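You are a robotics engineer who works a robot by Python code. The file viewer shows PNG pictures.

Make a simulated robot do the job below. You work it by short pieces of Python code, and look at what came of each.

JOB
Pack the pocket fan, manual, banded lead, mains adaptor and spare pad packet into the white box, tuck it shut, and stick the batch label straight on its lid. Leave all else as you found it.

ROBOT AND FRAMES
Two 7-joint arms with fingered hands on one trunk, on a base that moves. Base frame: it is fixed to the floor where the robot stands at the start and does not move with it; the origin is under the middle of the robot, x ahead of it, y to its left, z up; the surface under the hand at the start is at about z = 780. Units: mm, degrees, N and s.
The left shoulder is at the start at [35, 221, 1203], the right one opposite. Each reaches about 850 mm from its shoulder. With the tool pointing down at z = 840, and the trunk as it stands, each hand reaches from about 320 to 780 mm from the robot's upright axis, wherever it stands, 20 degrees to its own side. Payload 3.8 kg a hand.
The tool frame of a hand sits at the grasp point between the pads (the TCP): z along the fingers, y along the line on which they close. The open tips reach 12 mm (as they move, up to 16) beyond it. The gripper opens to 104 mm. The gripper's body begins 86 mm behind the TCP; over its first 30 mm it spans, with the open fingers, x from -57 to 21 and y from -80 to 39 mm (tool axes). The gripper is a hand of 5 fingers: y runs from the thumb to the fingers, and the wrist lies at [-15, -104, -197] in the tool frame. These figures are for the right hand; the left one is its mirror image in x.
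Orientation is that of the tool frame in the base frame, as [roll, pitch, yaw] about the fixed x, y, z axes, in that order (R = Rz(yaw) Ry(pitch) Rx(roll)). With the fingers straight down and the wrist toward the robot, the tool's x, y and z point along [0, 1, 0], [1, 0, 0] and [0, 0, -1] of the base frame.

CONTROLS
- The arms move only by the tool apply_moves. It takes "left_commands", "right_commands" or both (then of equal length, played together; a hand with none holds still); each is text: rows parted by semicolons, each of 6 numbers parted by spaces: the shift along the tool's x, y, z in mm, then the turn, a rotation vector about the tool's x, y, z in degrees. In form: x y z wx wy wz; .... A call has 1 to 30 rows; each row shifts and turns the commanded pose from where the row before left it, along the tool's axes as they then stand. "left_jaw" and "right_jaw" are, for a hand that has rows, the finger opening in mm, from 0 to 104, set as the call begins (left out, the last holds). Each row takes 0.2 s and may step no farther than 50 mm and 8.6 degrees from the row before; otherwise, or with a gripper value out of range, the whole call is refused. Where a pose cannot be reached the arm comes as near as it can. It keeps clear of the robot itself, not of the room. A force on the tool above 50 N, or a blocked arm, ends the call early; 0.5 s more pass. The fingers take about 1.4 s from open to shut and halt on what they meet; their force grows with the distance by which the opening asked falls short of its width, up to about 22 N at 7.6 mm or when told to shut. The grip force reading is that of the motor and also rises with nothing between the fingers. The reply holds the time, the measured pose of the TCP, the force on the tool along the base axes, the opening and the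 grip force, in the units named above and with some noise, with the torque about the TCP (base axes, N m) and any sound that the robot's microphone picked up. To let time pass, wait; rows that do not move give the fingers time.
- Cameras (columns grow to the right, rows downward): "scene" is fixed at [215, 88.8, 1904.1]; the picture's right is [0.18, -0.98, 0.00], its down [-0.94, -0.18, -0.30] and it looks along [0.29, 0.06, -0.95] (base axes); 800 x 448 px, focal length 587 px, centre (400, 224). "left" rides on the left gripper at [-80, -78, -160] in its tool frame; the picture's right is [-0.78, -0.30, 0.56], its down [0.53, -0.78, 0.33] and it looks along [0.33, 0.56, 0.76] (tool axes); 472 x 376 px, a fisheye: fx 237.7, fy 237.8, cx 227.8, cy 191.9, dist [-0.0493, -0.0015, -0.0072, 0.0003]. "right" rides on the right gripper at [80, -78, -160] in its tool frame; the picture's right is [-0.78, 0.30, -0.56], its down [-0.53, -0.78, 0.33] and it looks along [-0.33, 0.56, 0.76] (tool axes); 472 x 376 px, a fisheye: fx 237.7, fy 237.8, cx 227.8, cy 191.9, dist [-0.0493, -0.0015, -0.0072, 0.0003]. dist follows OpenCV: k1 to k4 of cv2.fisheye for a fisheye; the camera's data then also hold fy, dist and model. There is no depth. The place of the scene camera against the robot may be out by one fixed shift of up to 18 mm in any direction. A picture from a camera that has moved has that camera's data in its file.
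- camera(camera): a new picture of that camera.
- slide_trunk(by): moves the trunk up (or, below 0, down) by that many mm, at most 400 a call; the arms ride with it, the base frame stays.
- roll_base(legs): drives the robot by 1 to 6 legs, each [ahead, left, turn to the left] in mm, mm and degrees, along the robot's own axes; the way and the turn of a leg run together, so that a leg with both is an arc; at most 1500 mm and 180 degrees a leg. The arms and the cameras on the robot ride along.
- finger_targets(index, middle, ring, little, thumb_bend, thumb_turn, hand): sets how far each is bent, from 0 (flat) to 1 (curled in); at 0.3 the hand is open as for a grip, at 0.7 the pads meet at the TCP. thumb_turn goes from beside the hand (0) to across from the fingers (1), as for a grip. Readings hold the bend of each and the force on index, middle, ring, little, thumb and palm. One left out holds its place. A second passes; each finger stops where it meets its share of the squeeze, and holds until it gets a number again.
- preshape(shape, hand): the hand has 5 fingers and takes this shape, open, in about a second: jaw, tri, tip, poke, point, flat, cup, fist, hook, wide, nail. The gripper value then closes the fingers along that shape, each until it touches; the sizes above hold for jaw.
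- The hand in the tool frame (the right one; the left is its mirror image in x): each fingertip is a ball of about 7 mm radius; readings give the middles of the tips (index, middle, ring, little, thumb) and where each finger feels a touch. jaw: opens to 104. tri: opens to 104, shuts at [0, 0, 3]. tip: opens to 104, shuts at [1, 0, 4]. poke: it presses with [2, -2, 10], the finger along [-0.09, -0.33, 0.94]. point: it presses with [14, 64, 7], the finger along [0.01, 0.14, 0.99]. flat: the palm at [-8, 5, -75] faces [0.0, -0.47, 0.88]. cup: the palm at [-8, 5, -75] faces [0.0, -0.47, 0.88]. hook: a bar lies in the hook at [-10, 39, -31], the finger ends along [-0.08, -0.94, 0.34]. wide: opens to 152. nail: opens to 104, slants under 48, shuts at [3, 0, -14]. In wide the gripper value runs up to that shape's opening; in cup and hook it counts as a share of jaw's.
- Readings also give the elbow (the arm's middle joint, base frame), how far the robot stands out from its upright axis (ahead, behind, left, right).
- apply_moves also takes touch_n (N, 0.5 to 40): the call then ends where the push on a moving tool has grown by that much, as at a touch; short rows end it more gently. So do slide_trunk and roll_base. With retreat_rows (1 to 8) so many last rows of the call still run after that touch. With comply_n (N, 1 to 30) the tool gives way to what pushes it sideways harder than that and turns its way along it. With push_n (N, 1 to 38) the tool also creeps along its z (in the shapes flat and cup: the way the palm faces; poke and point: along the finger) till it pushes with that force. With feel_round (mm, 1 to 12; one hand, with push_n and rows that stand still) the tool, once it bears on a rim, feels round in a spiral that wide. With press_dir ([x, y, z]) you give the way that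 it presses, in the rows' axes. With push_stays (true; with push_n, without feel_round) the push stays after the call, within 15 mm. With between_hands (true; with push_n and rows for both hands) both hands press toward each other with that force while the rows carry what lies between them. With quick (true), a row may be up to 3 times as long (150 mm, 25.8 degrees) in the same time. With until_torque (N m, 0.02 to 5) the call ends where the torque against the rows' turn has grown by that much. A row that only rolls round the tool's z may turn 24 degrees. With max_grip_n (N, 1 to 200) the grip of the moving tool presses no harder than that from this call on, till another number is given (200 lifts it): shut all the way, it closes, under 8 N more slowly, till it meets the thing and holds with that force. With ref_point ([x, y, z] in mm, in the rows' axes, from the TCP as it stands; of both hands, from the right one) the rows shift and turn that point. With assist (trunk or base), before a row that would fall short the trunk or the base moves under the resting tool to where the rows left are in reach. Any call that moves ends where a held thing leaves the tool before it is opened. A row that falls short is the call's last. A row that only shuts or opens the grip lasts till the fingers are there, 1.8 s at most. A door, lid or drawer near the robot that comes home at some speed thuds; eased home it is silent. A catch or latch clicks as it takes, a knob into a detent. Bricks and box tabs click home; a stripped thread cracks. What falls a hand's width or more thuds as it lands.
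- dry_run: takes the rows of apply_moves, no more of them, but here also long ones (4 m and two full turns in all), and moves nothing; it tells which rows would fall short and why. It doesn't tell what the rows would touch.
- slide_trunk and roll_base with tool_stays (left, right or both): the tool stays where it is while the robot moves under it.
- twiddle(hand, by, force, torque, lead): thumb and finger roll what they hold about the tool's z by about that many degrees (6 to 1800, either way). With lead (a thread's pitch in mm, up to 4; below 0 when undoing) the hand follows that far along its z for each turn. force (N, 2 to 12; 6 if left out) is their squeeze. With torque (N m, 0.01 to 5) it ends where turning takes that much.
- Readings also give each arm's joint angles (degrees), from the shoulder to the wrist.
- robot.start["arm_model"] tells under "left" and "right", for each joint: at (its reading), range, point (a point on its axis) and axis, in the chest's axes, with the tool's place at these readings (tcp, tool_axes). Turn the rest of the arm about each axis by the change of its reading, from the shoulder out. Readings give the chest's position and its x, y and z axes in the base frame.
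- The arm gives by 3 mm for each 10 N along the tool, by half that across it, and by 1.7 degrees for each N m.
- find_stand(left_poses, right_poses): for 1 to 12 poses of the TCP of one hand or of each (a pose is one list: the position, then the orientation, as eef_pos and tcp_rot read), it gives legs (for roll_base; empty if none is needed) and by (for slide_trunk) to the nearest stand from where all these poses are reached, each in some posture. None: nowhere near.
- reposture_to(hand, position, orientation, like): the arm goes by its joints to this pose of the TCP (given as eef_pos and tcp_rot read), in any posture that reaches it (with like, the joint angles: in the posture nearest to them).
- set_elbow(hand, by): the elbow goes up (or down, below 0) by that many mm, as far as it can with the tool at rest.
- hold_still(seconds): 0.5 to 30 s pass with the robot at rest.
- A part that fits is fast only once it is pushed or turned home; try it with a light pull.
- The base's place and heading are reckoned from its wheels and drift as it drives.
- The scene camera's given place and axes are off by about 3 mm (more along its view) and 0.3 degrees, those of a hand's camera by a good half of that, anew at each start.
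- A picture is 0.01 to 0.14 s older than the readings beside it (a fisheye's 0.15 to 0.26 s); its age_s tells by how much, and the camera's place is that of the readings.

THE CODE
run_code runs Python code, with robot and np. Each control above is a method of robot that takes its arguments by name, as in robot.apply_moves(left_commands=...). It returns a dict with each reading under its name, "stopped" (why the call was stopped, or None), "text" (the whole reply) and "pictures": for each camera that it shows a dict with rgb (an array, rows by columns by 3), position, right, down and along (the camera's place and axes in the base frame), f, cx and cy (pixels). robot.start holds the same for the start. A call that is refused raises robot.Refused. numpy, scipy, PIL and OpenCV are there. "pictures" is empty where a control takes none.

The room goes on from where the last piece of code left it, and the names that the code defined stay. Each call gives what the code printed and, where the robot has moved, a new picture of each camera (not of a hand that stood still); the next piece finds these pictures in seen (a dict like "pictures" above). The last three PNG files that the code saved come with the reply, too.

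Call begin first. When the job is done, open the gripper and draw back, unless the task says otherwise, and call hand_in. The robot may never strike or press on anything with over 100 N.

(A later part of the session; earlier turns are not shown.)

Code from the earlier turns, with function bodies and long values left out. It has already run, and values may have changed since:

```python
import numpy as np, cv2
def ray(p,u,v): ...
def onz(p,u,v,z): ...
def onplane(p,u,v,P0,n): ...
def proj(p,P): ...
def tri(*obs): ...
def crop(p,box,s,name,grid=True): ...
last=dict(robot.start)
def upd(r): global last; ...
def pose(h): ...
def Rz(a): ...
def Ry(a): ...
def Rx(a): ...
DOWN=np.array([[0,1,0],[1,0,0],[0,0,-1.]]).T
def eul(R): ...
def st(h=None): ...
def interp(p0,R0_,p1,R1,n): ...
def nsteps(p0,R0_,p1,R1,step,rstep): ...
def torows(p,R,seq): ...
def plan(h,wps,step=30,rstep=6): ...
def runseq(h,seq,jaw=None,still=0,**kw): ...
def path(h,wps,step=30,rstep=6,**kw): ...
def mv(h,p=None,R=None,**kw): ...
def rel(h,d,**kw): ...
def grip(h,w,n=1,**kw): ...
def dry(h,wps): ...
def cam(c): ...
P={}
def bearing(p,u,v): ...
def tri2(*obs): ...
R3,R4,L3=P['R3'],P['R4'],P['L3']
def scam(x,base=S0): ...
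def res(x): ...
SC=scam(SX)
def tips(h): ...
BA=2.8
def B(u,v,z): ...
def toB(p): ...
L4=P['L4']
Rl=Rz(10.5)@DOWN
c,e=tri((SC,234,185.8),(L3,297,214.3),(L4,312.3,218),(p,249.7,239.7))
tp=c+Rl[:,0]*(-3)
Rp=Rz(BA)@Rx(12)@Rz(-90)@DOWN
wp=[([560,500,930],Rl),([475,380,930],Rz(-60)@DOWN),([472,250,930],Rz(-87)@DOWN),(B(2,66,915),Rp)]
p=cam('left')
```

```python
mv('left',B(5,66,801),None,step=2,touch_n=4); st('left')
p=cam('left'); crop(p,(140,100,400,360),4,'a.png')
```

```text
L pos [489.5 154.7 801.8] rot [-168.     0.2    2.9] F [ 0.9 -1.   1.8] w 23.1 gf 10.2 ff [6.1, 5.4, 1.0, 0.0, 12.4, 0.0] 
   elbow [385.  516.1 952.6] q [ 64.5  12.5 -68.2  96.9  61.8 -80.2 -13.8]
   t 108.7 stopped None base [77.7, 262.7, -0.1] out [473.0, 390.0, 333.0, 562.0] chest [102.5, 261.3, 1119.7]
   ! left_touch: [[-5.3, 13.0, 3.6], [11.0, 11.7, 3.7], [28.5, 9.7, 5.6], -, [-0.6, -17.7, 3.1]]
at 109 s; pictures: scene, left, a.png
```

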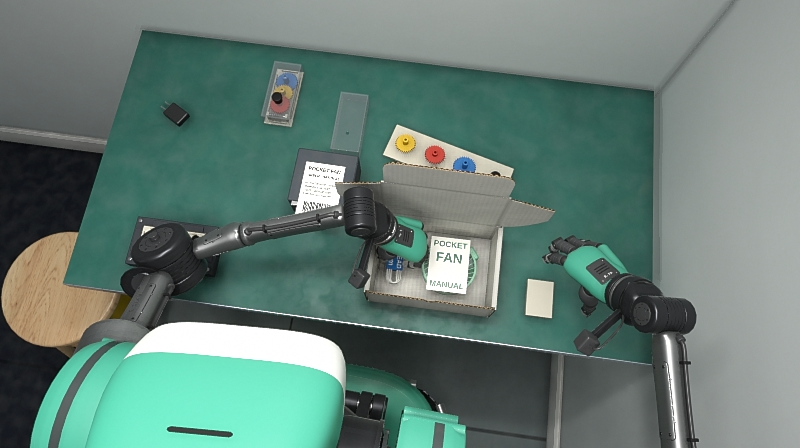

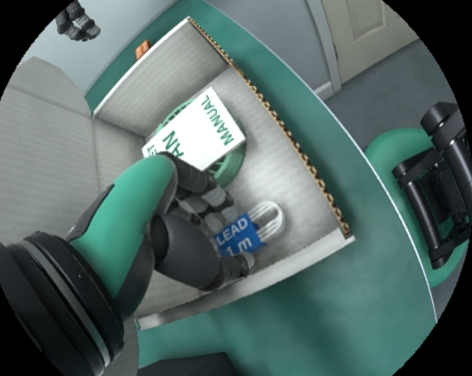

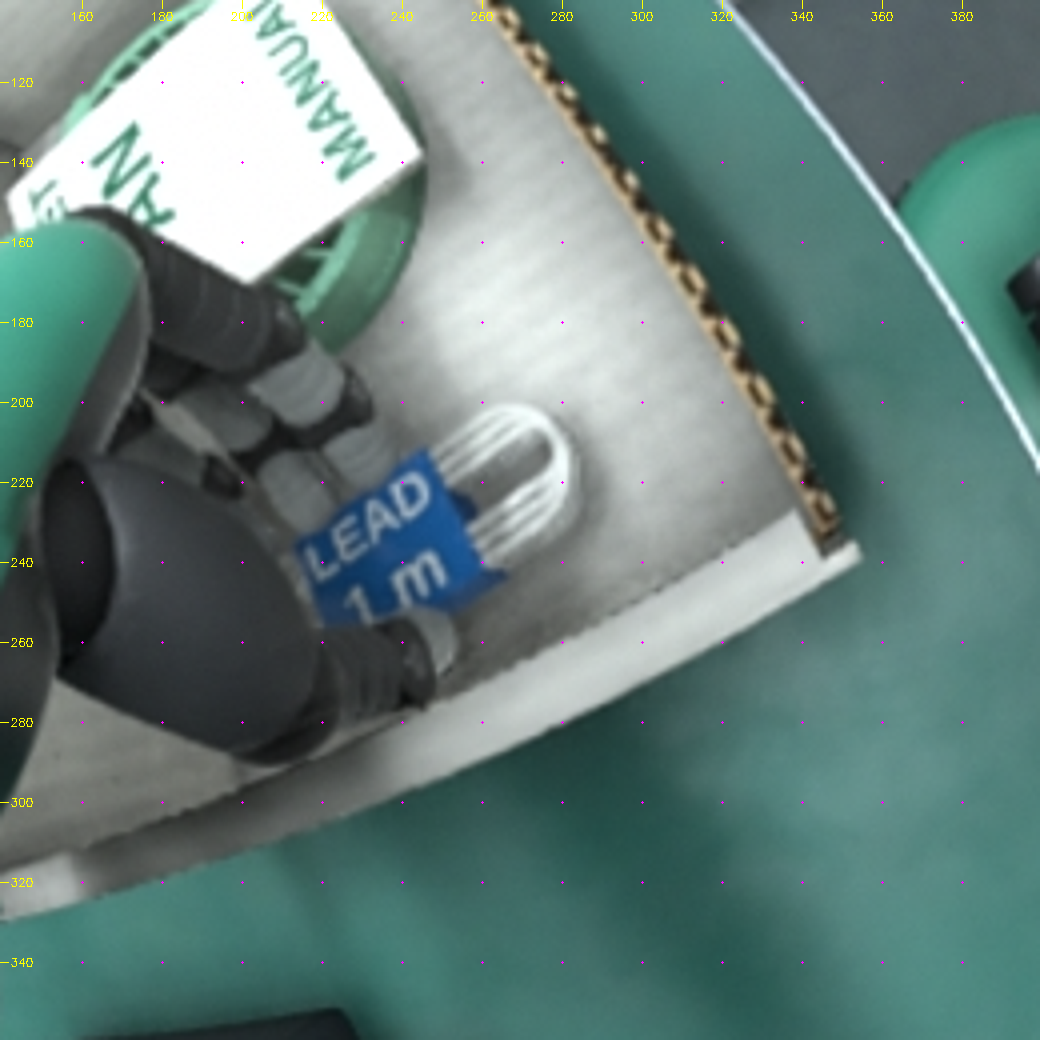

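```python
grip('left',38,n=2); st('left')
mv('left',B(4,62,850),None,step=8); mv('left',B(-10,60,930),None,step=20); st('left')
p=cam('left');P['L6']=p; crop(p,(140,60,400,340),4,'a.png')
path('left',[([472,250,935],Rz(-87)@DOWN),([475,380,935],Rz(-60)@DOWN),([600,600,910],Rz(-25)@DOWN),([680,700,890],Rz(-28)@DOWN)],step=30,jaw=65,still=2); st('left')
p=cam('left');P['L7']=p; crop(p,(180,130,380,330),5,'b.png')
```

```text
L pos [490.7 156.4 800.1] rot [-168.     0.2    2.9] F [-0.2  0.2  0.3] w 33.9 gf 0.2 ff [0.0, 0.0, 0.1, 0.1, 0.2, 0.0] 
   elbow [382.4 517.3 951.1] q [ 64.3  12.7 -68.3  96.9  61.8 -80.1 -13.9]
   t 110.6 stopped None base [77.7, 262.7, -0.1] out [473.0, 390.0, 334.0, 562.0] chest [102.6, 261.4, 1119.7]
L pos [475.9 147.9 928.9] rot [-168.1    0.2    2.8] F [-0.2 -0.6  0.4] w 37.5 gf 0.0 ff [0.0, 0.1, 0.0, 0.0, 0.0, 0.0] 
   elbow [413.9 494.7 996.9] q [ 74.6   7.9 -60.  101.1  69.9 -93.3  -5.9]
   t 113.8 stopped None base [77.7, 262.7, -0.1] out [469.0, 390.0, 333.0, 562.0] chest [102.5, 261.2, 1119.7]
L pos [681.5 701.8 891.3] rot [179.8   0.1  61.8] F [-0.5  0.6 -0.4] w 65.5 gf 0.0 ff [0.0, 0.0, 0.0, 0.1, 0.0, 0.0] 
   elbow [ 281.3  718.7 1012.2] q [ 54.6  57.7 -23.   72.8  78.8 -73.9 -31.2]
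   t 118.9 stopped None base [77.7, 262.7, -0.1] out [673.0, 390.0, 554.0, 561.0] chest [102.4, 261.4, 1119.2]
at 119 s; pictures: scene, left, a.png, b.png
```

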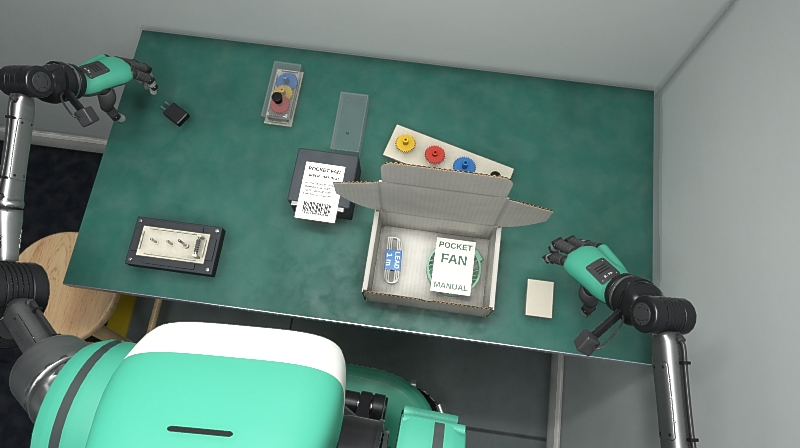

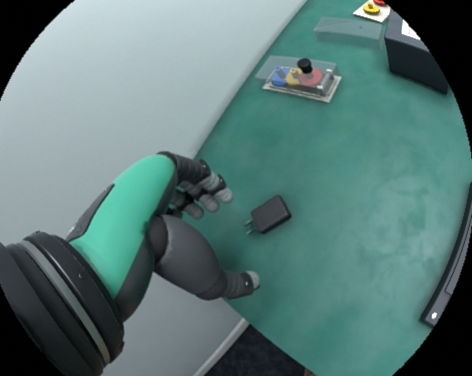

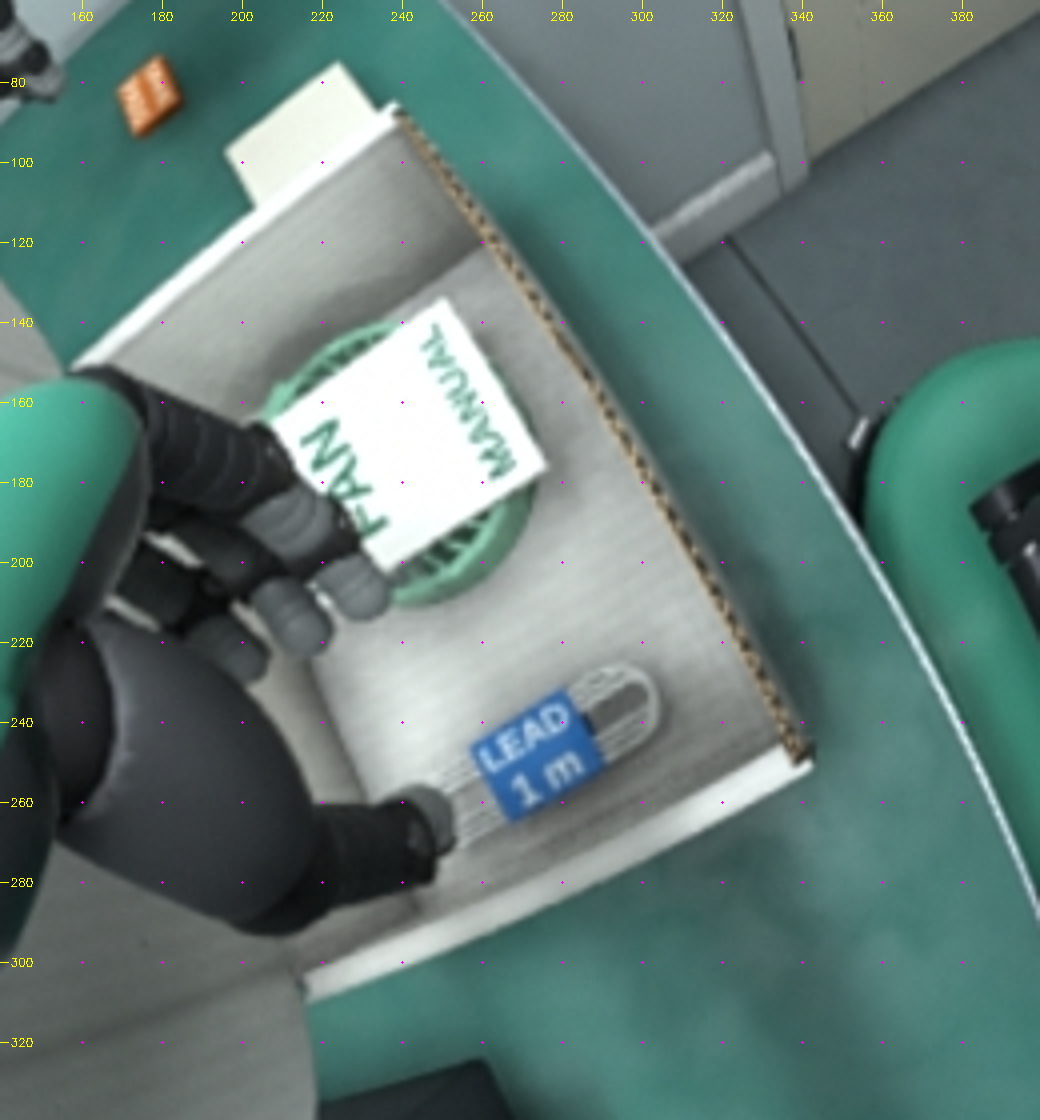

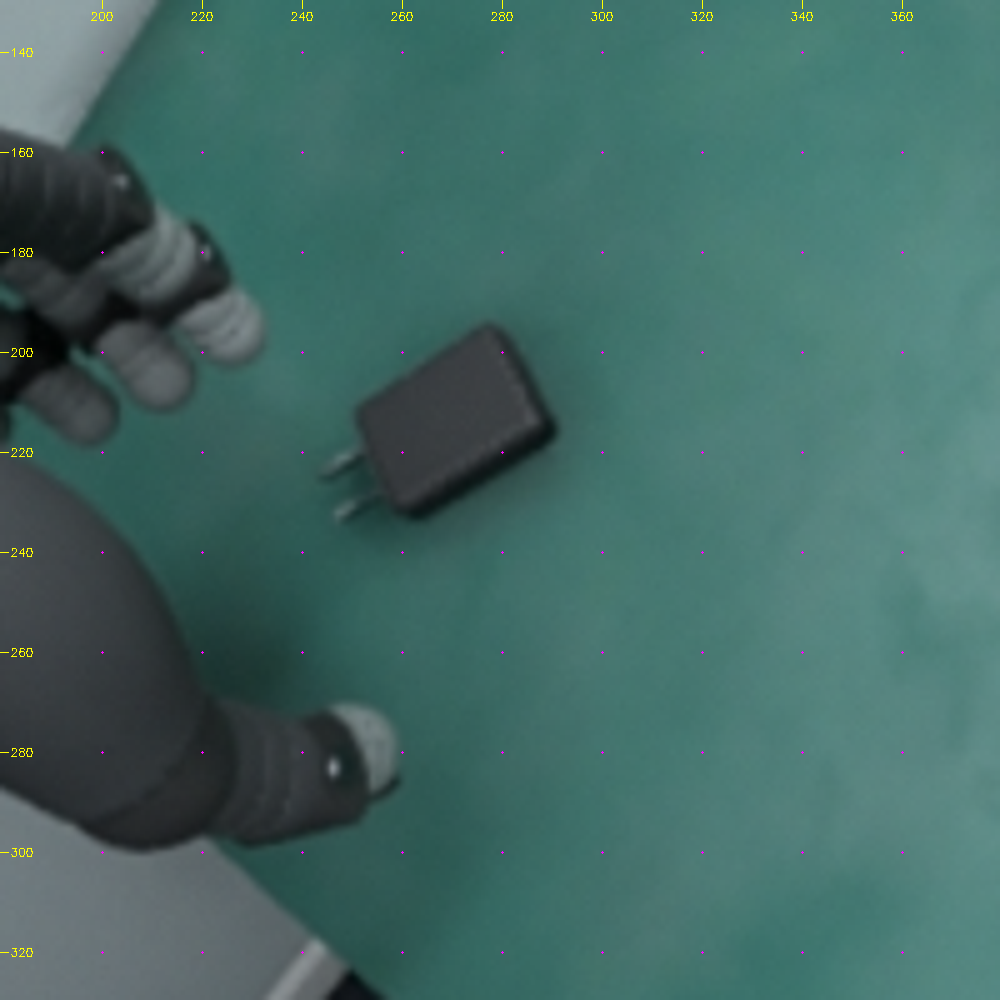

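```python
L7=P['L7']
c,e=tri((SC,174.4,112.5),(L7,268.6,212.2),(L3,214.5,201.5)); print(c,e)
cs=np.array([onz(L7,*uv,800) for uv in [(250,211),(277.5,194),(287.5,213),(259.5,231)]]); print(cs, cs.mean(0))
d=(cs[0]-cs[1]+cs[3]-cs[2])/2; ang=np.degrees(np.arctan2(d[1],d[0])); print(ang,np.linalg.norm(d),np.linalg.norm(cs[1]-cs[2]))
Ra=Rz(ang-90)@DOWN; ca=cs.mean(0); tp=ca-2*Ra[:,0]
dry('left',[([tp[0],tp[1],830],Ra),([tp[0],tp[1],794],Ra)])
mv('left',[tp[0],tp[1],828],Ra,step=15,still=2); st('left')
p=cam('left'); crop(p,(160,130,360,330),5,'a.png'); print(proj(p,ca))
```

```text
[713.2 668.9 806.3] [2.9, 0.9, 2.3]
[[739.4 680.4 800. ]
 [719.2 644.2 800. ]
 [693.7 657.3 800. ]
 [711.9 693.6 800. ]] [716.  668.9 800. ]
62.06353265071304 40.98013114491854 28.594838989645332
every row is in reach
left fingertips at the last pose, as now bent (base frame): [[747.0, 642.0, 789.0], [755.0, 657.0, 789.0], [763.0, 671.0, 793.0], [772.0, 683.0, 805.0], [679.0, 685.0, 790.0]]
L pos [715.  665.  826.8] rot [-179.8   -0.2   62.3] F [-0.3  0.1 -0.1] w 65.5 gf 0.1 ff [0.1, 0.0, 0.1, 0.0, 0.0, 0.1] 
   elbow [306.5 692.7 989.7] q [ 55.2  49.2 -27.3  66.5  72.5 -67.3 -31.5]
   t 120.7 stopped None base [77.7, 262.7, -0.1] out [707.0, 390.0, 516.0, 561.0] chest [102.6, 261.5, 1119.2]
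[244.7 242.6]
at 121 s; pictures: scene, left, a.png
```

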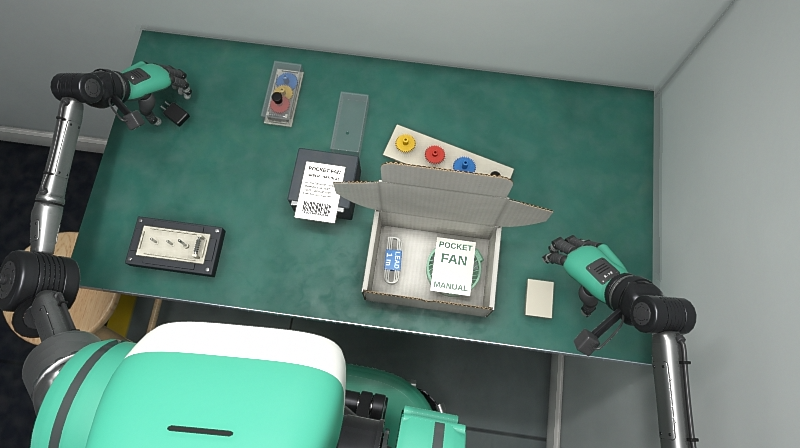

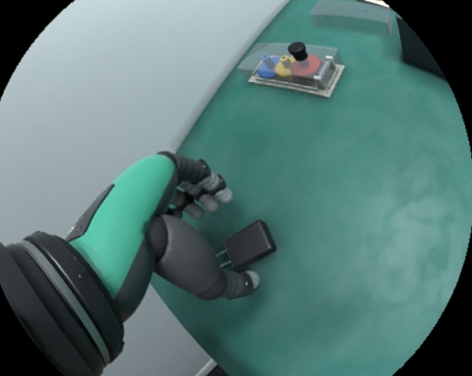

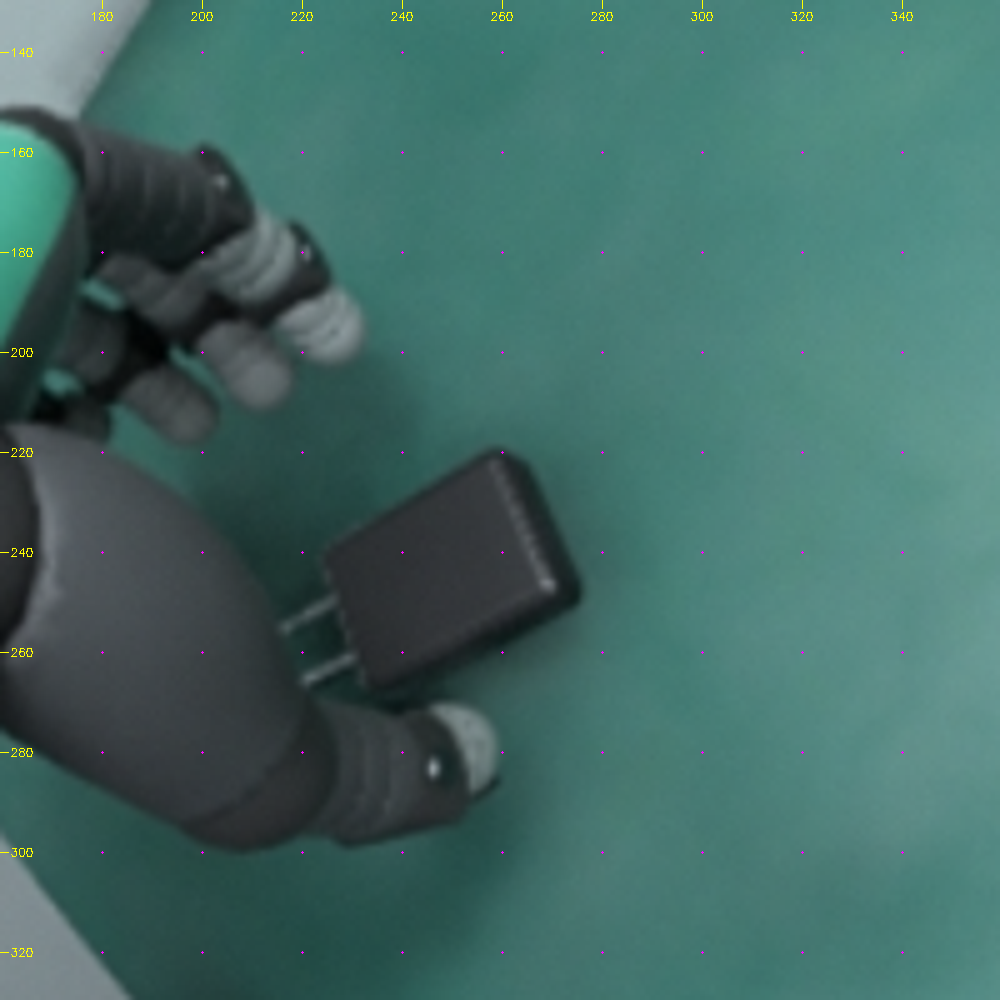

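```python
ca=np.array([715,668.3,800]); tp=ca-2*Ra[:,0]
mv('left',[tp[0],tp[1],796],Ra,step=5,touch_n=4); st('left')
grip('left',10,max_grip_n=10); grip('left',10,n=2); st('left')
rel('left',[0,0,50],step=10,still=1); st('left')
s=cam('scene'); crop(s,(350,195,520,325),8,'a.png')
L6=P['L6']
print('manual corners',[toB(onz(L6,*uv,813)) for uv in [(250.3,133.5),(276.3,176),(236,202.5)]])
print('box',[toB(onz(L6,*uv,870)) for uv in [(237.5,85),(342.5,251),(217,310)]])
```

```text
L pos [715.8 666.4 795.7] rot [179.8   0.1  62.3] F [0.6 0.  0. ] w 65.5 gf 0.0 ff [0.0, 0.0, 0.0, 0.0, 0.1, 0.0] 
   elbow [302.  688.4 976.9] q [ 53.1  47.6 -27.1  63.5  73.  -64.2 -34.5]
   t 122.5 stopped None base [77.7, 262.7, -0.1] out [707.0, 390.0, 521.0, 561.0] chest [102.9, 261.4, 1119.2]
L pos [715.7 666.3 795.7] rot [179.8   0.1  62.3] F [-0.4 -0.6  0.3] w 28.0 gf 10.1 ff [5.7, 2.8, 1.4, 0.1, 9.8, 0.1] 
   elbow [302.1 686.4 978.8] q [ 53.1  47.7 -27.1  63.6  73.  -64.2 -34.4]
   t 124.6 stopped None base [77.7, 262.7, -0.1] out [697.0, 390.0, 521.0, 561.0] chest [102.9, 261.5, 1119.2]
   ! left_touch: [[-5.7, 15.1, 3.9], [10.7, 14.2, 4.2], [27.8, 12.9, 0.6], -, [-0.3, -18.9, 3.3]]
L pos [714.1 667.4 846.4] rot [179.8   0.1  62.3] F [ 0.4  0.2 -0.5] w 26.8 gf 10.1 ff [5.9, 3.1, 1.6, 0.1, 10.4, 0.0] 
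   elbow [305.7 695.1 994. ] q [ 56.5  49.6 -26.3  67.   72.7 -69.6 -31. ]
   t 126.2 stopped None base [77.7, 262.7, -0.1] out [697.0, 390.0, 520.0, 561.0] chest [102.9, 261.5, 1119.2]
   ! left_touch: [[-5.8, 14.6, 4.2], [11.1, 15.7, 4.3], [26.9, 13.4, 0.9], -, [1.0, -18.6, 3.0]]
manual corners [array([-49.3, -82.8, 813. ]), array([-49. ,  -6.2, 813. ]), array([ 17.7,  -6.6, 813. ])]
box [array([ -79.4, -121.4,  870. ]), array([-78.4, 116.7, 870. ]), array([ 76.9, 115.5, 870. ])]
at 126 s; pictures: scene, left, a.png
```

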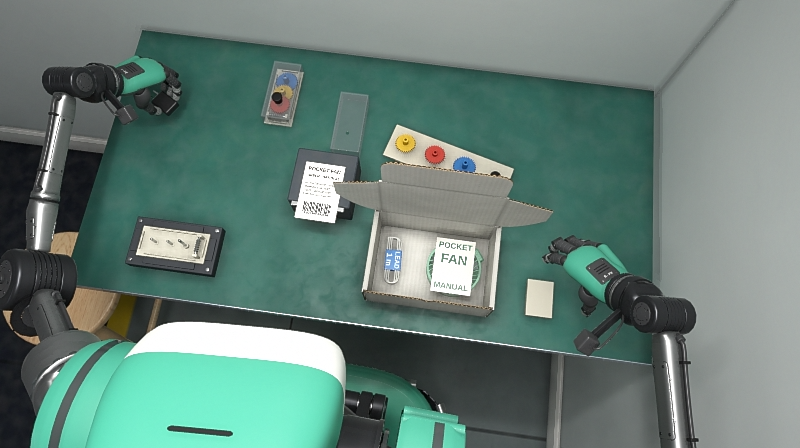

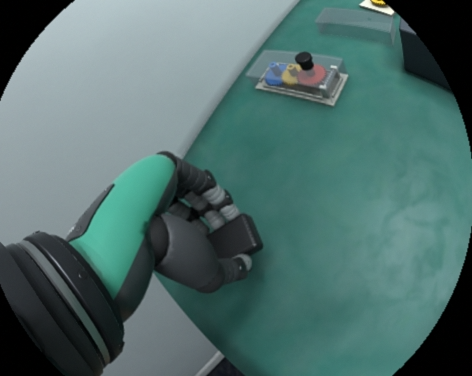

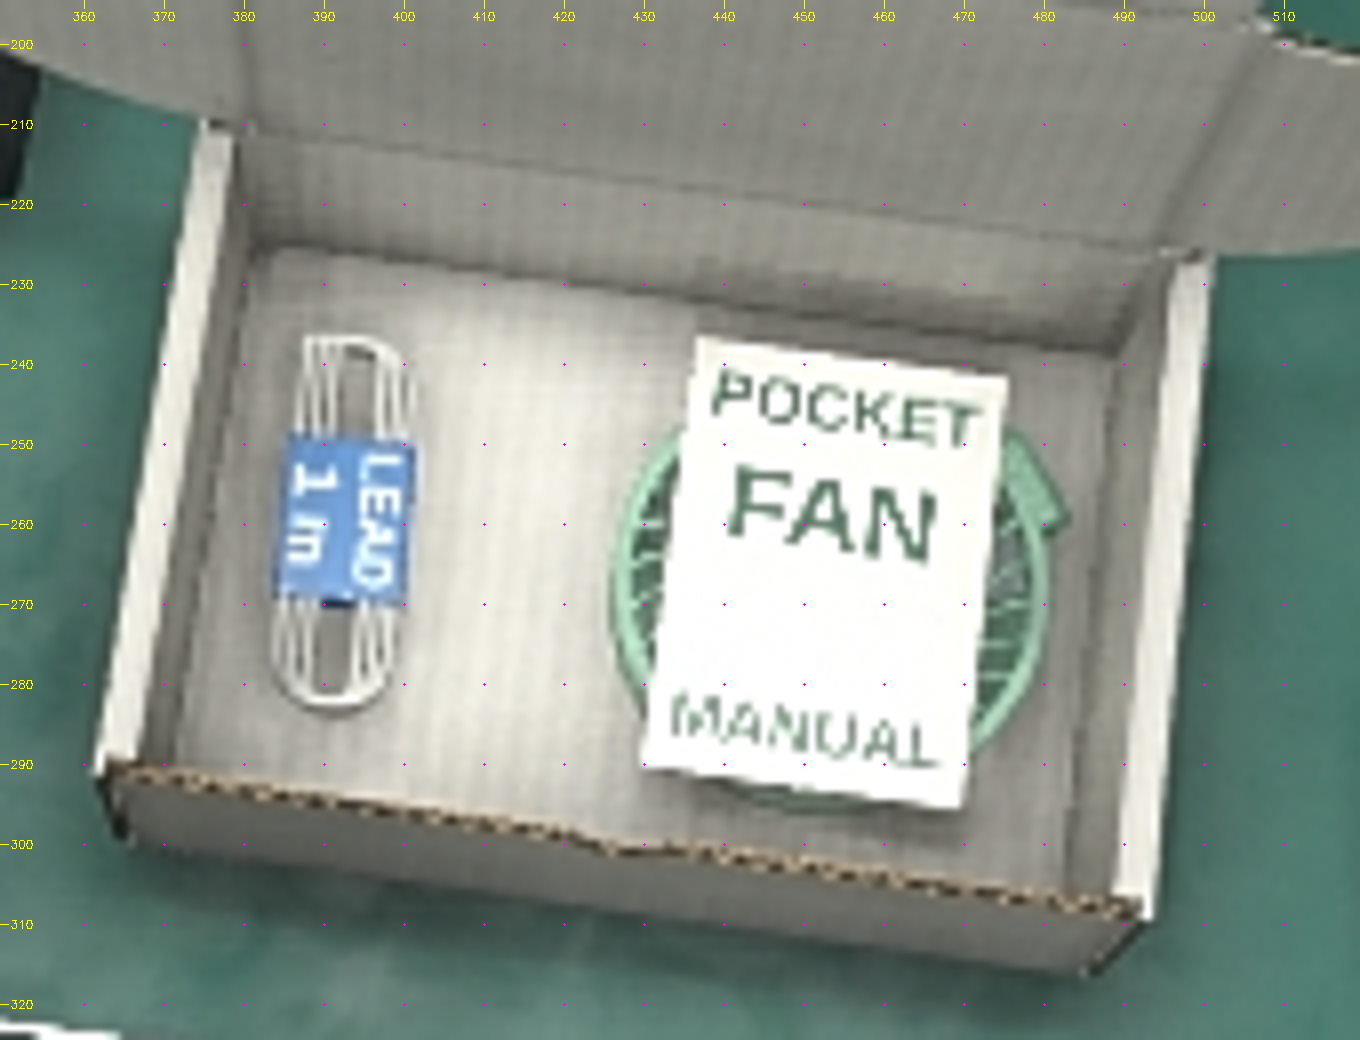

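```python
for n,uv,z in [('FLo',(361.3,291.3),870),('FRo',(493.7,309.3),870),('BRo',(501.2,226.5),870),('BLo',(374.7,209.5),870),('FLi',(367.3,289.7),870),('FRi',(489,306.3),870),('BLfl',(381,225),783),('BRfl',(489,238.7),783),
 ('fanL',(425.6,268),808),('fanR',(480.5,270),808),('tab',(483.3,259),808),('manFL',(429.6,290.3),813),('manFR',(469.5,295.5),813),('manBR',(475.5,241.6),813),('leadR',(401,260),797),('leadL',(384.5,259),797),('leadF',(391,283.5),792)]:
    print(n,toB(onz(SC,*uv,z)))
```

```text
FLo [-78.3 121.4 870. ]
FRo [ -79.3 -114.7  870. ]
BRo [  74.8 -115.4  870. ]
BLo [ 77.  120.1 870. ]
FLi [-74.1 111.2 870. ]
FRi [ -75.1 -106.1  870. ]
BLfl [ 75.2 111.3 783. ]
BRfl [  75.1 -105.   783. ]
fanL [ -6.4  12.6 808. ]
fanR [  3.5 -91.6 808. ]
tab [ 25.7 -94.9 808. ]
manFL [-49.2   0.  813. ]
manFR [-49.1 -75.1 813. ]
manBR [ 56.7 -76.4 813. ]
leadR [  5.7  61.6 797. ]
leadL [  3.5  93.6 797. ]
leadF [-41.6  74.7 792. ]
at 126 s; pictures: none, as the robot has not moved
```

```python
BC=B(-1,3,0)
Rp=Rz(BA)@Rx(-8)@Rz(-90)@DOWN
wp=[([600,600,930],Ra),([475,380,930],Rz(-60)@DOWN),([472,250,930],Rz(-87)@DOWN),(B(2,39,915),Rp)]
path('left',wp,step=30,rstep=6); st('left')
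mv('left',B(5,39,835),Rp,step=8,touch_n=4); st('left')
if not last['stopped']:
    mv('left',B(5,39,818),None,step=2,touch_n=2.5); st('left')
p=cam('left'); crop(p,(140,100,400,360),4,'a.png')
```

```text
L pos [484.2 131.1 914.7] rot [172.2   0.    2.4] F [ 0.7 -0.3 -0.2] w 27.6 gf 10.3 ff [5.1, 3.2, 1.2, 0.0, 9.6, 0.0] 
   elbow [380.  533.6 946.9] q [ 62.   14.8 -54.2 107.8  68.4 -76.3 -13.8]
   t 131.8 stopped None base [77.7, 262.7, -0.1] out [469.0, 390.0, 337.0, 561.0] chest [102.7, 261.5, 1119.3]
   ! left_touch: [[-5.7, 14.2, 4.5], [11.1, 12.6, 4.2], [27.3, 14.4, 0.1], -, [0.5, -19.0, 3.0]]
L pos [490.2 129.9 835. ] rot [171.6   0.    2.9] F [-0.3  0.7  0.5] w 27.5 gf 9.9 ff [5.2, 3.2, 1.1, 0.0, 9.6, 0.0] 
   elbow [354.5 542.3 918.5] q [ 54.6  16.8 -58.2 104.1  64.1 -67.9 -20.6]
   t 135.3 stopped None base [77.7, 262.7, -0.1] out [472.0, 390.0, 348.0, 562.0] chest [102.8, 261.3, 1119.2]
   ! left_touch: [[-5.9, 14.6, 3.9], [10.7, 13.9, 3.8], [28.0, 13.8, 0.1], -, [0.8, -19.7, 3.7]]
L pos [490.4 130.  816.8] rot [171.6   0.    2.9] F [ 0.1 -0.2 -1.4] w 27.5 gf 10.0 ff [5.1, 3.3, 1.1, 0.0, 9.6, 0.0] 
   elbow [348.4 542.9 912.4] q [ 53.1  17.1 -59.  102.9  63.4 -66.1 -22.2]
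   t 137.6 stopped None base [77.7, 262.7, -0.1] out [473.0, 390.0, 350.0, 562.0] chest [102.7, 261.3, 1119.3]
   ! left_touch: [[-5.8, 15.4, 4.5], [9.9, 14.0, 4.6], [26.6, 13.8, 0.3], -, [-0.1, -18.5, 2.6]]
at 138 s; pictures: scene, left, a.png
```

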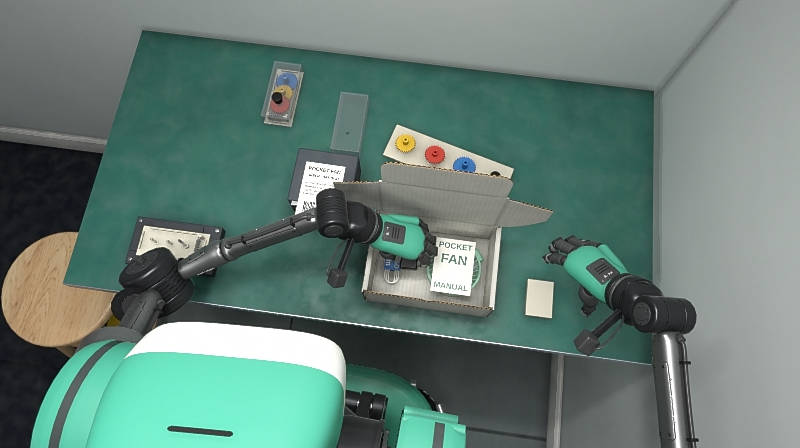

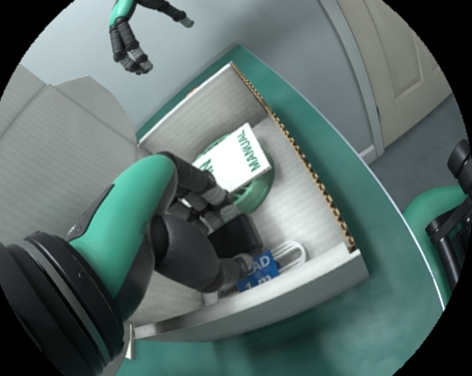

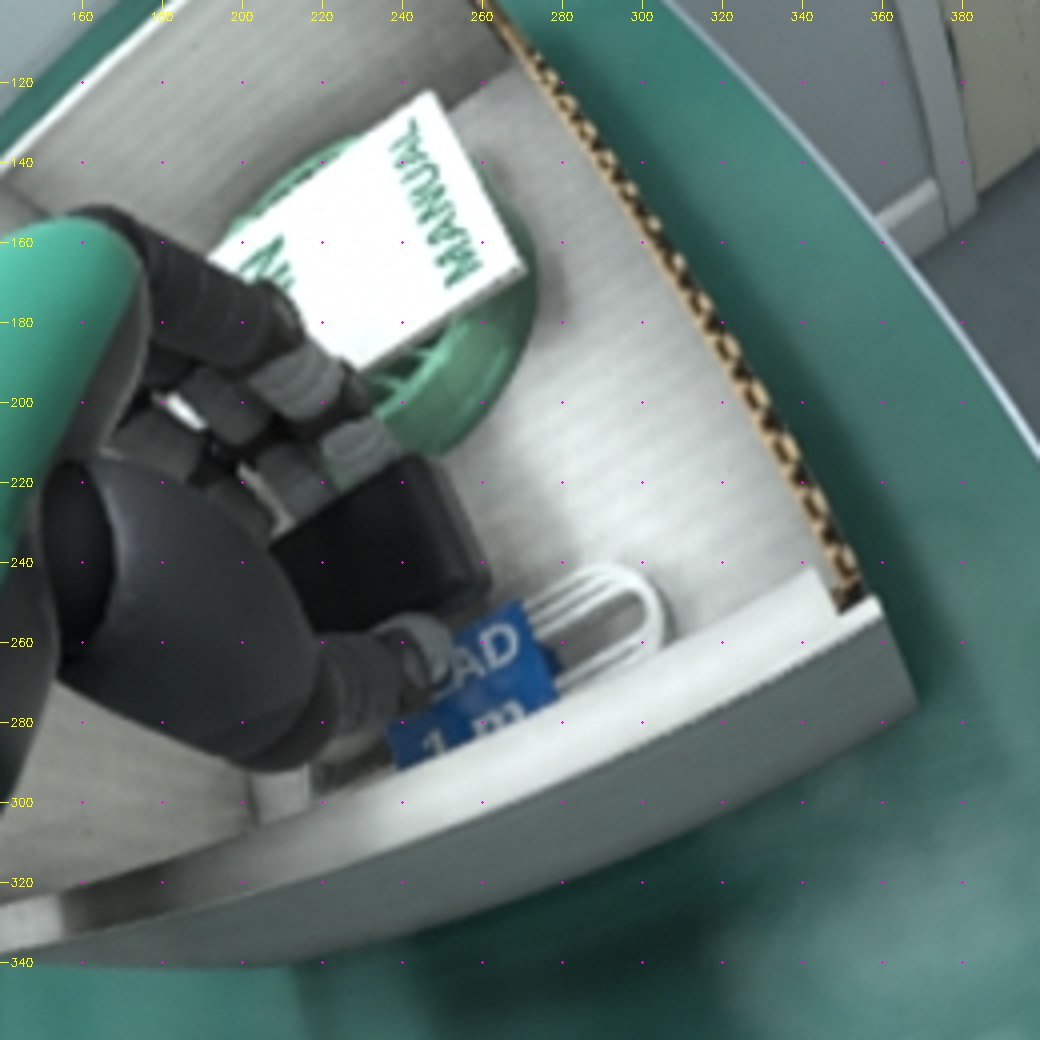

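```python
grip('left',39,n=3); st('left')
mv('left',B(4,40,860),None,step=8); mv('left',B(-10,45,930),None,step=20); st('left')
p=cam('left');P['L8']=p; crop(p,(140,60,400,340),4,'a.png')
path('left',[([472,250,940],Rz(-87)@DOWN),([470,400,940],Rz(-45)@DOWN)],step=30,still=1); st('left')
P['L9']=cam('left')
s=cam('scene'); crop(s,(350,195,640,325),5,'b.png')
```

```text
L pos [490.7 129.9 817.2] rot [171.6   0.    2.9] F [-0.4  0.  -0.8] w 37.0 gf 0.0 ff [0.1, 0.0, 0.1, 0.0, 0.1, 0.0] 
   elbow [351.1 543.2 911.3] q [ 53.2  17.1 -58.9 102.9  63.5 -66.1 -22.2]
   t 139.2 stopped None base [77.7, 262.7, -0.1] out [473.0, 390.0, 350.0, 562.0] chest [102.8, 261.3, 1119.3]
L pos [474.1 135.1 930.3] rot [171.6   0.    2.9] F [ 0.3  0.6 -0.4] w 37.3 gf 0.1 ff [0.1, 0.0, 0.0, 0.0, 0.1, 0.0] 
   elbow [379.5 536.3 949.3] q [ 62.2  15.3 -53.  110.9  68.4 -77.7 -11.2]
   t 141.9 stopped None base [77.7, 262.7, -0.1] out [469.0, 390.0, 341.0, 562.0] chest [102.6, 261.3, 1119.3]
L pos [471.9 399.4 940.5] rot [179.8  -0.3  45. ] F [-0.2  0.9  0.8] w 37.3 gf 0.1 ff [0.0, 0.2, 0.1, 0.0, 0.0, 0.0] 
   elbow [ 238.5  736.4 1010. ] q [ 42.7  63.7 -24.4 141.   72.8 -78.1  16.2]
   t 144.8 stopped None base [77.8, 262.7, -0.1] out [469.0, 390.0, 553.0, 562.0] chest [102.7, 261.2, 1120.0]
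at 145 s; pictures: scene, left, a.png, b.png
```

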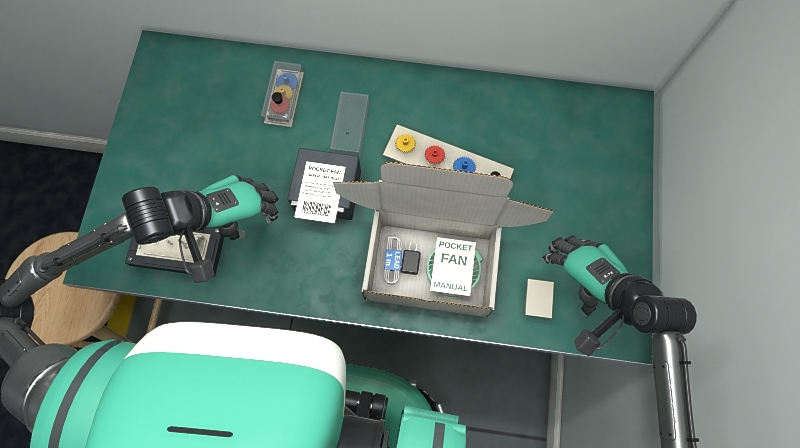

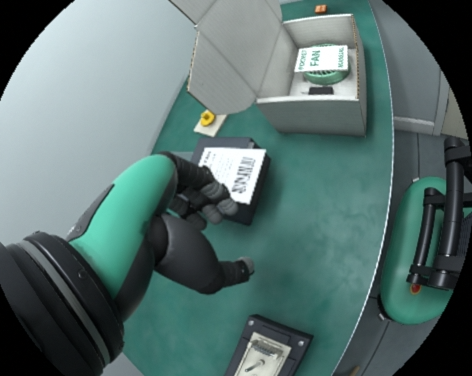

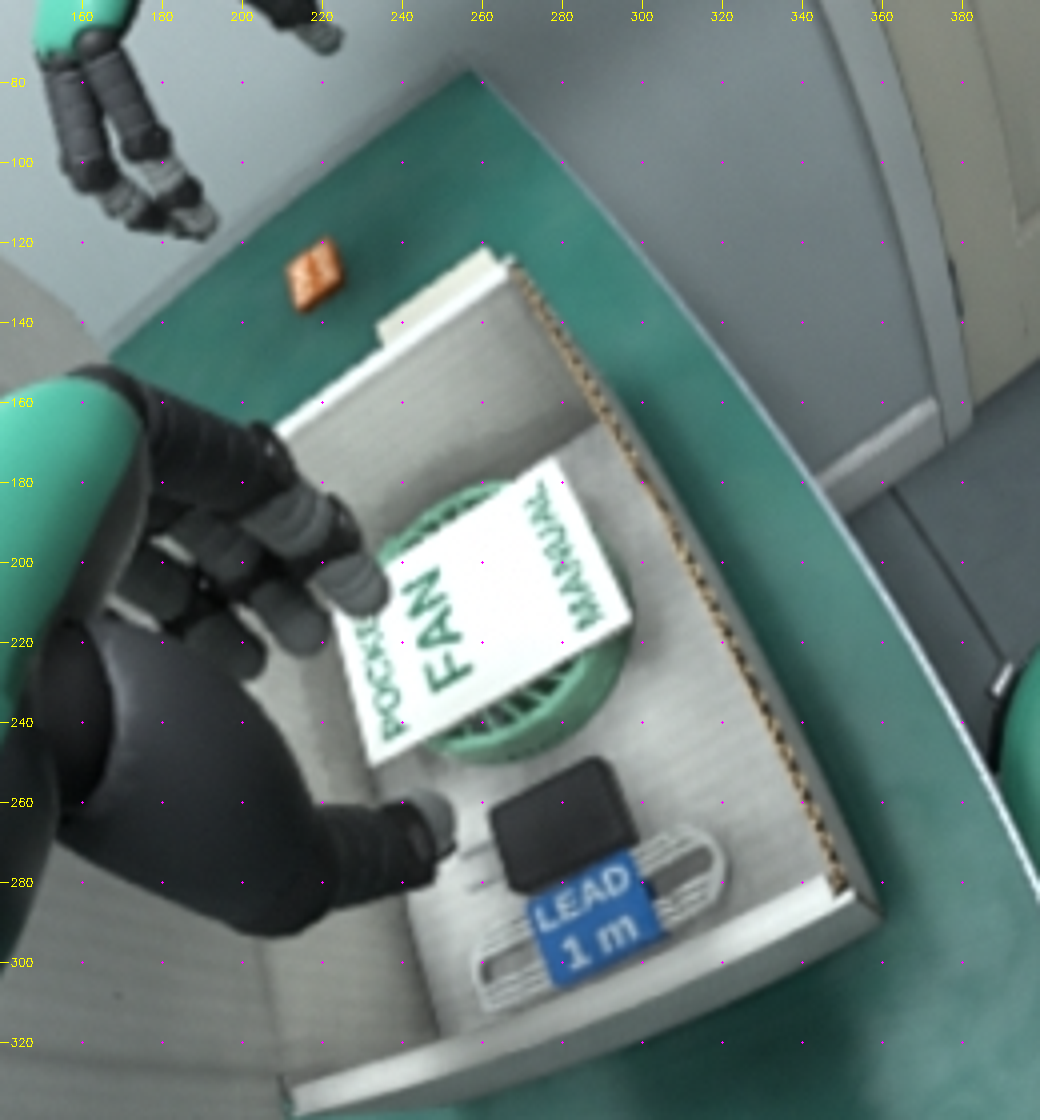

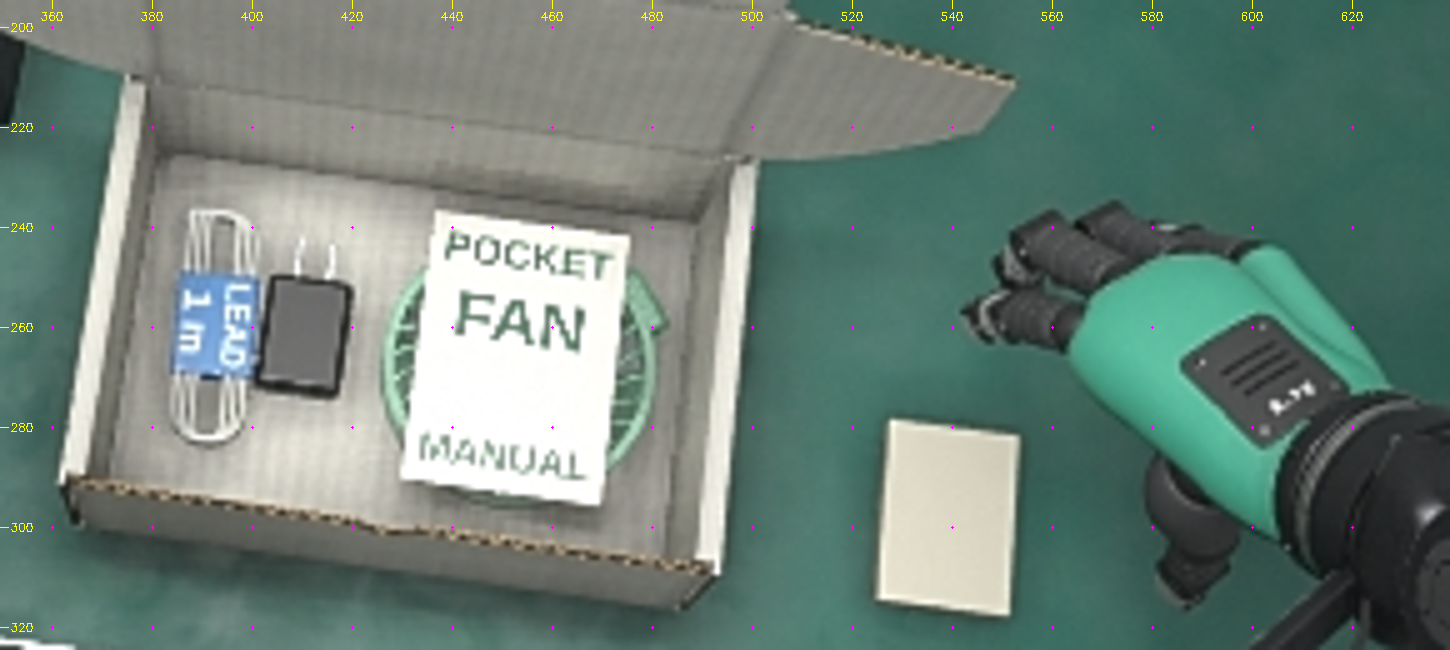

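```python
c,e=tri((SC,598.6,275.4),(R4,197.6,246.3)); print(c,e)
cs=np.array([onz(R4,*uv,789) for uv in [(195.5,225.3),(216,252.5),(200.5,268),(179,239.7)]]); print(cs, cs.mean(0))
d=(cs[0]-cs[1]+cs[3]-cs[2])/2; ang=np.degrees(np.arctan2(d[1],d[0])); print(ang,np.linalg.norm(d),np.linalg.norm(cs[1]-cs[2]))
Rq=Rz(ang-90)@DOWN; cq=cs.mean(0); tp=cq+2.5*Rq[:,0]
mv('right',[tp[0],tp[1],825],Rq,step=20,jaw=58,still=2); st('right')
p=cam('right'); crop(p,(120,140,320,340),5,'a.png'); print(proj(p,cq))
```

```text
[ 531.3 -230.2  787.4] [0.6, 0.6]
[[ 546.6 -206.7  789. ]
 [ 546.3 -252.5  789. ]
 [ 514.1 -252.9  789. ]
 [ 514.9 -207.4  789. ]] [ 530.5 -229.9  789. ]
89.35268533709296 45.70212893165418 32.229745183728326
R pos [ 532.6 -227.2  824.3] rot [-179.9    0.    89.7] F [ 0.7 -0.1 -0.9] w 57.7 gf 0.0 ff [0.0, 0.1, 0.0, 0.0, 0.0, 0.0] 
   elbow [ 110.4 -252.  1111.6] q [ 93.8 101.5 -99.5 108.4  78.9 -38.1  11.9]
   t 146.9 stopped None base [77.7, 262.7, -0.1] out [521.0, 390.0, 554.0, 567.0] chest [102.3, 261.5, 1120.1]
[203.5 246.5]
at 147 s; pictures: scene, right, a.png
```

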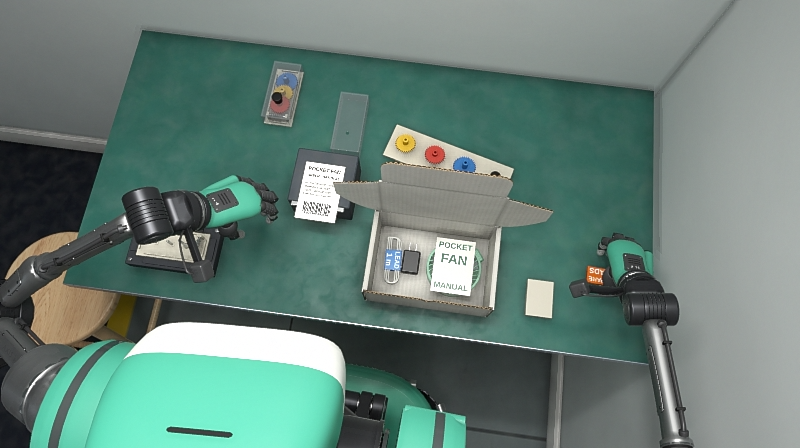

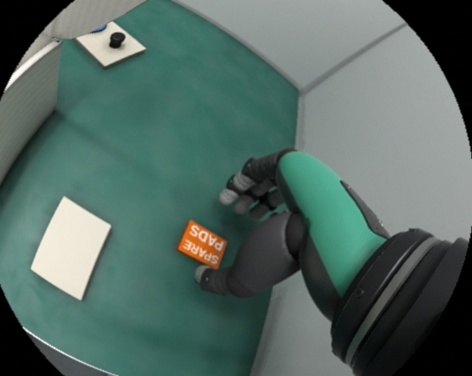

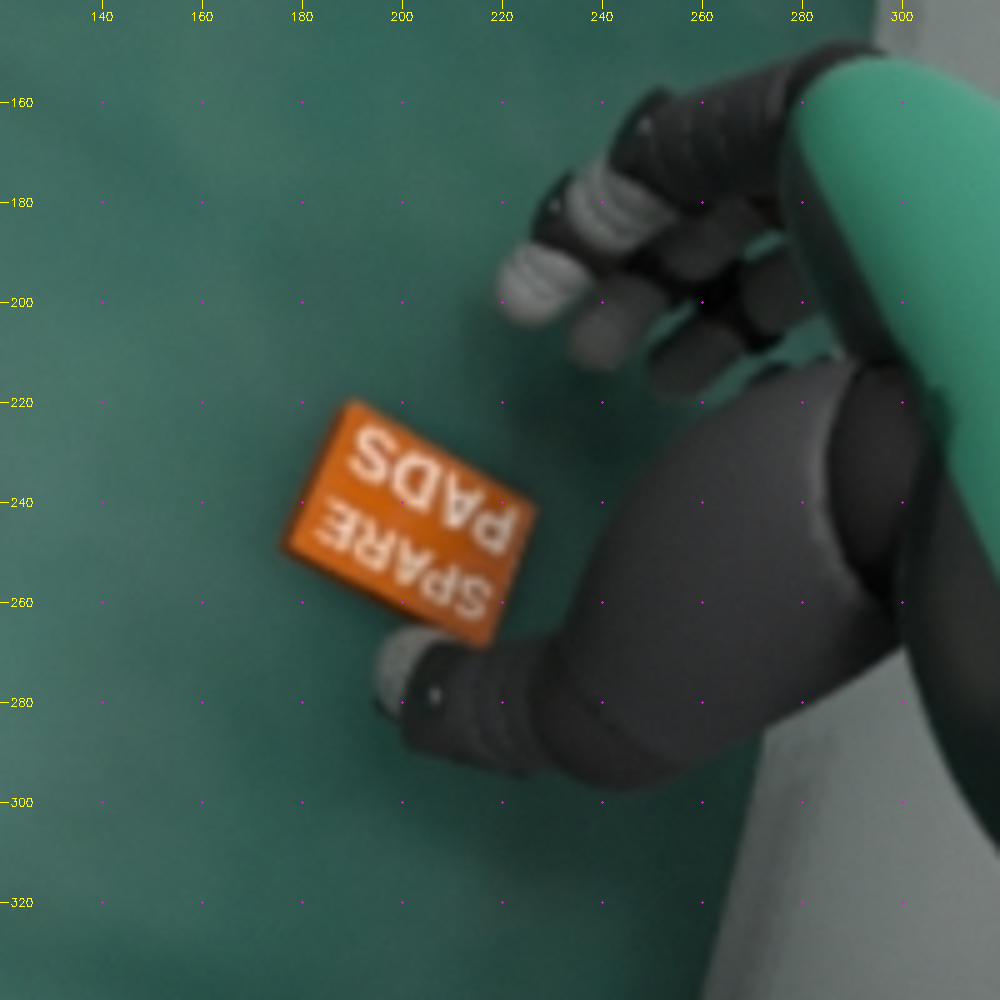

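```python
c,e=tri((SC,598.6,275.4),(R4,197.6,246.3),(p,203.3,244.6)); print(c,e)
tp=np.array([531.5,-229.7,0])+2.5*Rq[:,0]
grip('right',48)
mv('right',[tp[0],tp[1],800],Rq,step=8)
mv('right',[tp[0],tp[1],790],None,step=1.5,touch_n=2); st('right')
grip('right',15,max_grip_n=7); grip('right',15,n=2); st('right')
rel('right',[0,0,30],step=8,still=2); st('right')
p=cam('right'); crop(p,(140,160,300,320),6,'a.png')
```

```text
[ 532.3 -230.5  786. ] [0.8, 0.7, 0.9]
R pos [ 531.8 -227.8  792.2] rot [-179.9    0.1   89.2] F [ 0.1  0.2 -0.6] w 47.9 gf 0.2 ff [0.0, 0.2, 0.0, 0.0, 0.0, 0.0] 
   elbow [ 121.3 -252.4 1112. ] q [  90.9   99.5 -102.2  106.5   75.8  -32.6   14.8]
   t 150.8 stopped None base [77.7, 262.7, -0.1] out [517.0, 390.0, 554.0, 568.0] chest [102.4, 261.4, 1120.1]
R pos [ 533.2 -227.3  793.2] rot [-179.9    0.1   89.2] F [1.1 0.6 2. ] w 26.1 gf 6.8 ff [4.1, 2.4, 0.8, 0.0, 6.1, 0.1] 
   elbow [ 121.3 -252.4 1112. ] q [  90.9   99.4 -102.2  106.4   75.8  -32.6   14.8]
   t 152.3 stopped None base [77.8, 262.7, -0.1] out [511.0, 390.0, 554.0, 568.0] chest [102.4, 261.5, 1120.1]
   ! right_touch: [[7.6, 15.7, 5.1], [-11.5, 15.5, 3.9], [-27.4, 14.4, 4.1], -, [0.8, -15.9, 4.0]]
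R pos [ 532.4 -228.6  822.4] rot [-179.9    0.    89.2] F [-0.7  0.2 -0.6] w 27.4 gf 7.1 ff [3.6, 2.2, 0.5, 0.0, 6.2, 0.0] 
   elbow [ 111.5 -249.1 1109.3] q [ 93.8 101.8 -99.2 108.7  78.3 -38.1  12.7]
   t 153.6 stopped None base [77.7, 262.7, -0.1] out [510.0, 390.0, 553.0, 567.0] chest [104.2, 260.6, 1118.0]
   ! right_touch: [[5.7, 16.5, 4.8], [-10.6, 15.5, 5.4], [-27.2, 14.9, 6.3], -, [-0.7, -16.5, 4.6]]
at 154 s; pictures: scene, right, a.png
```

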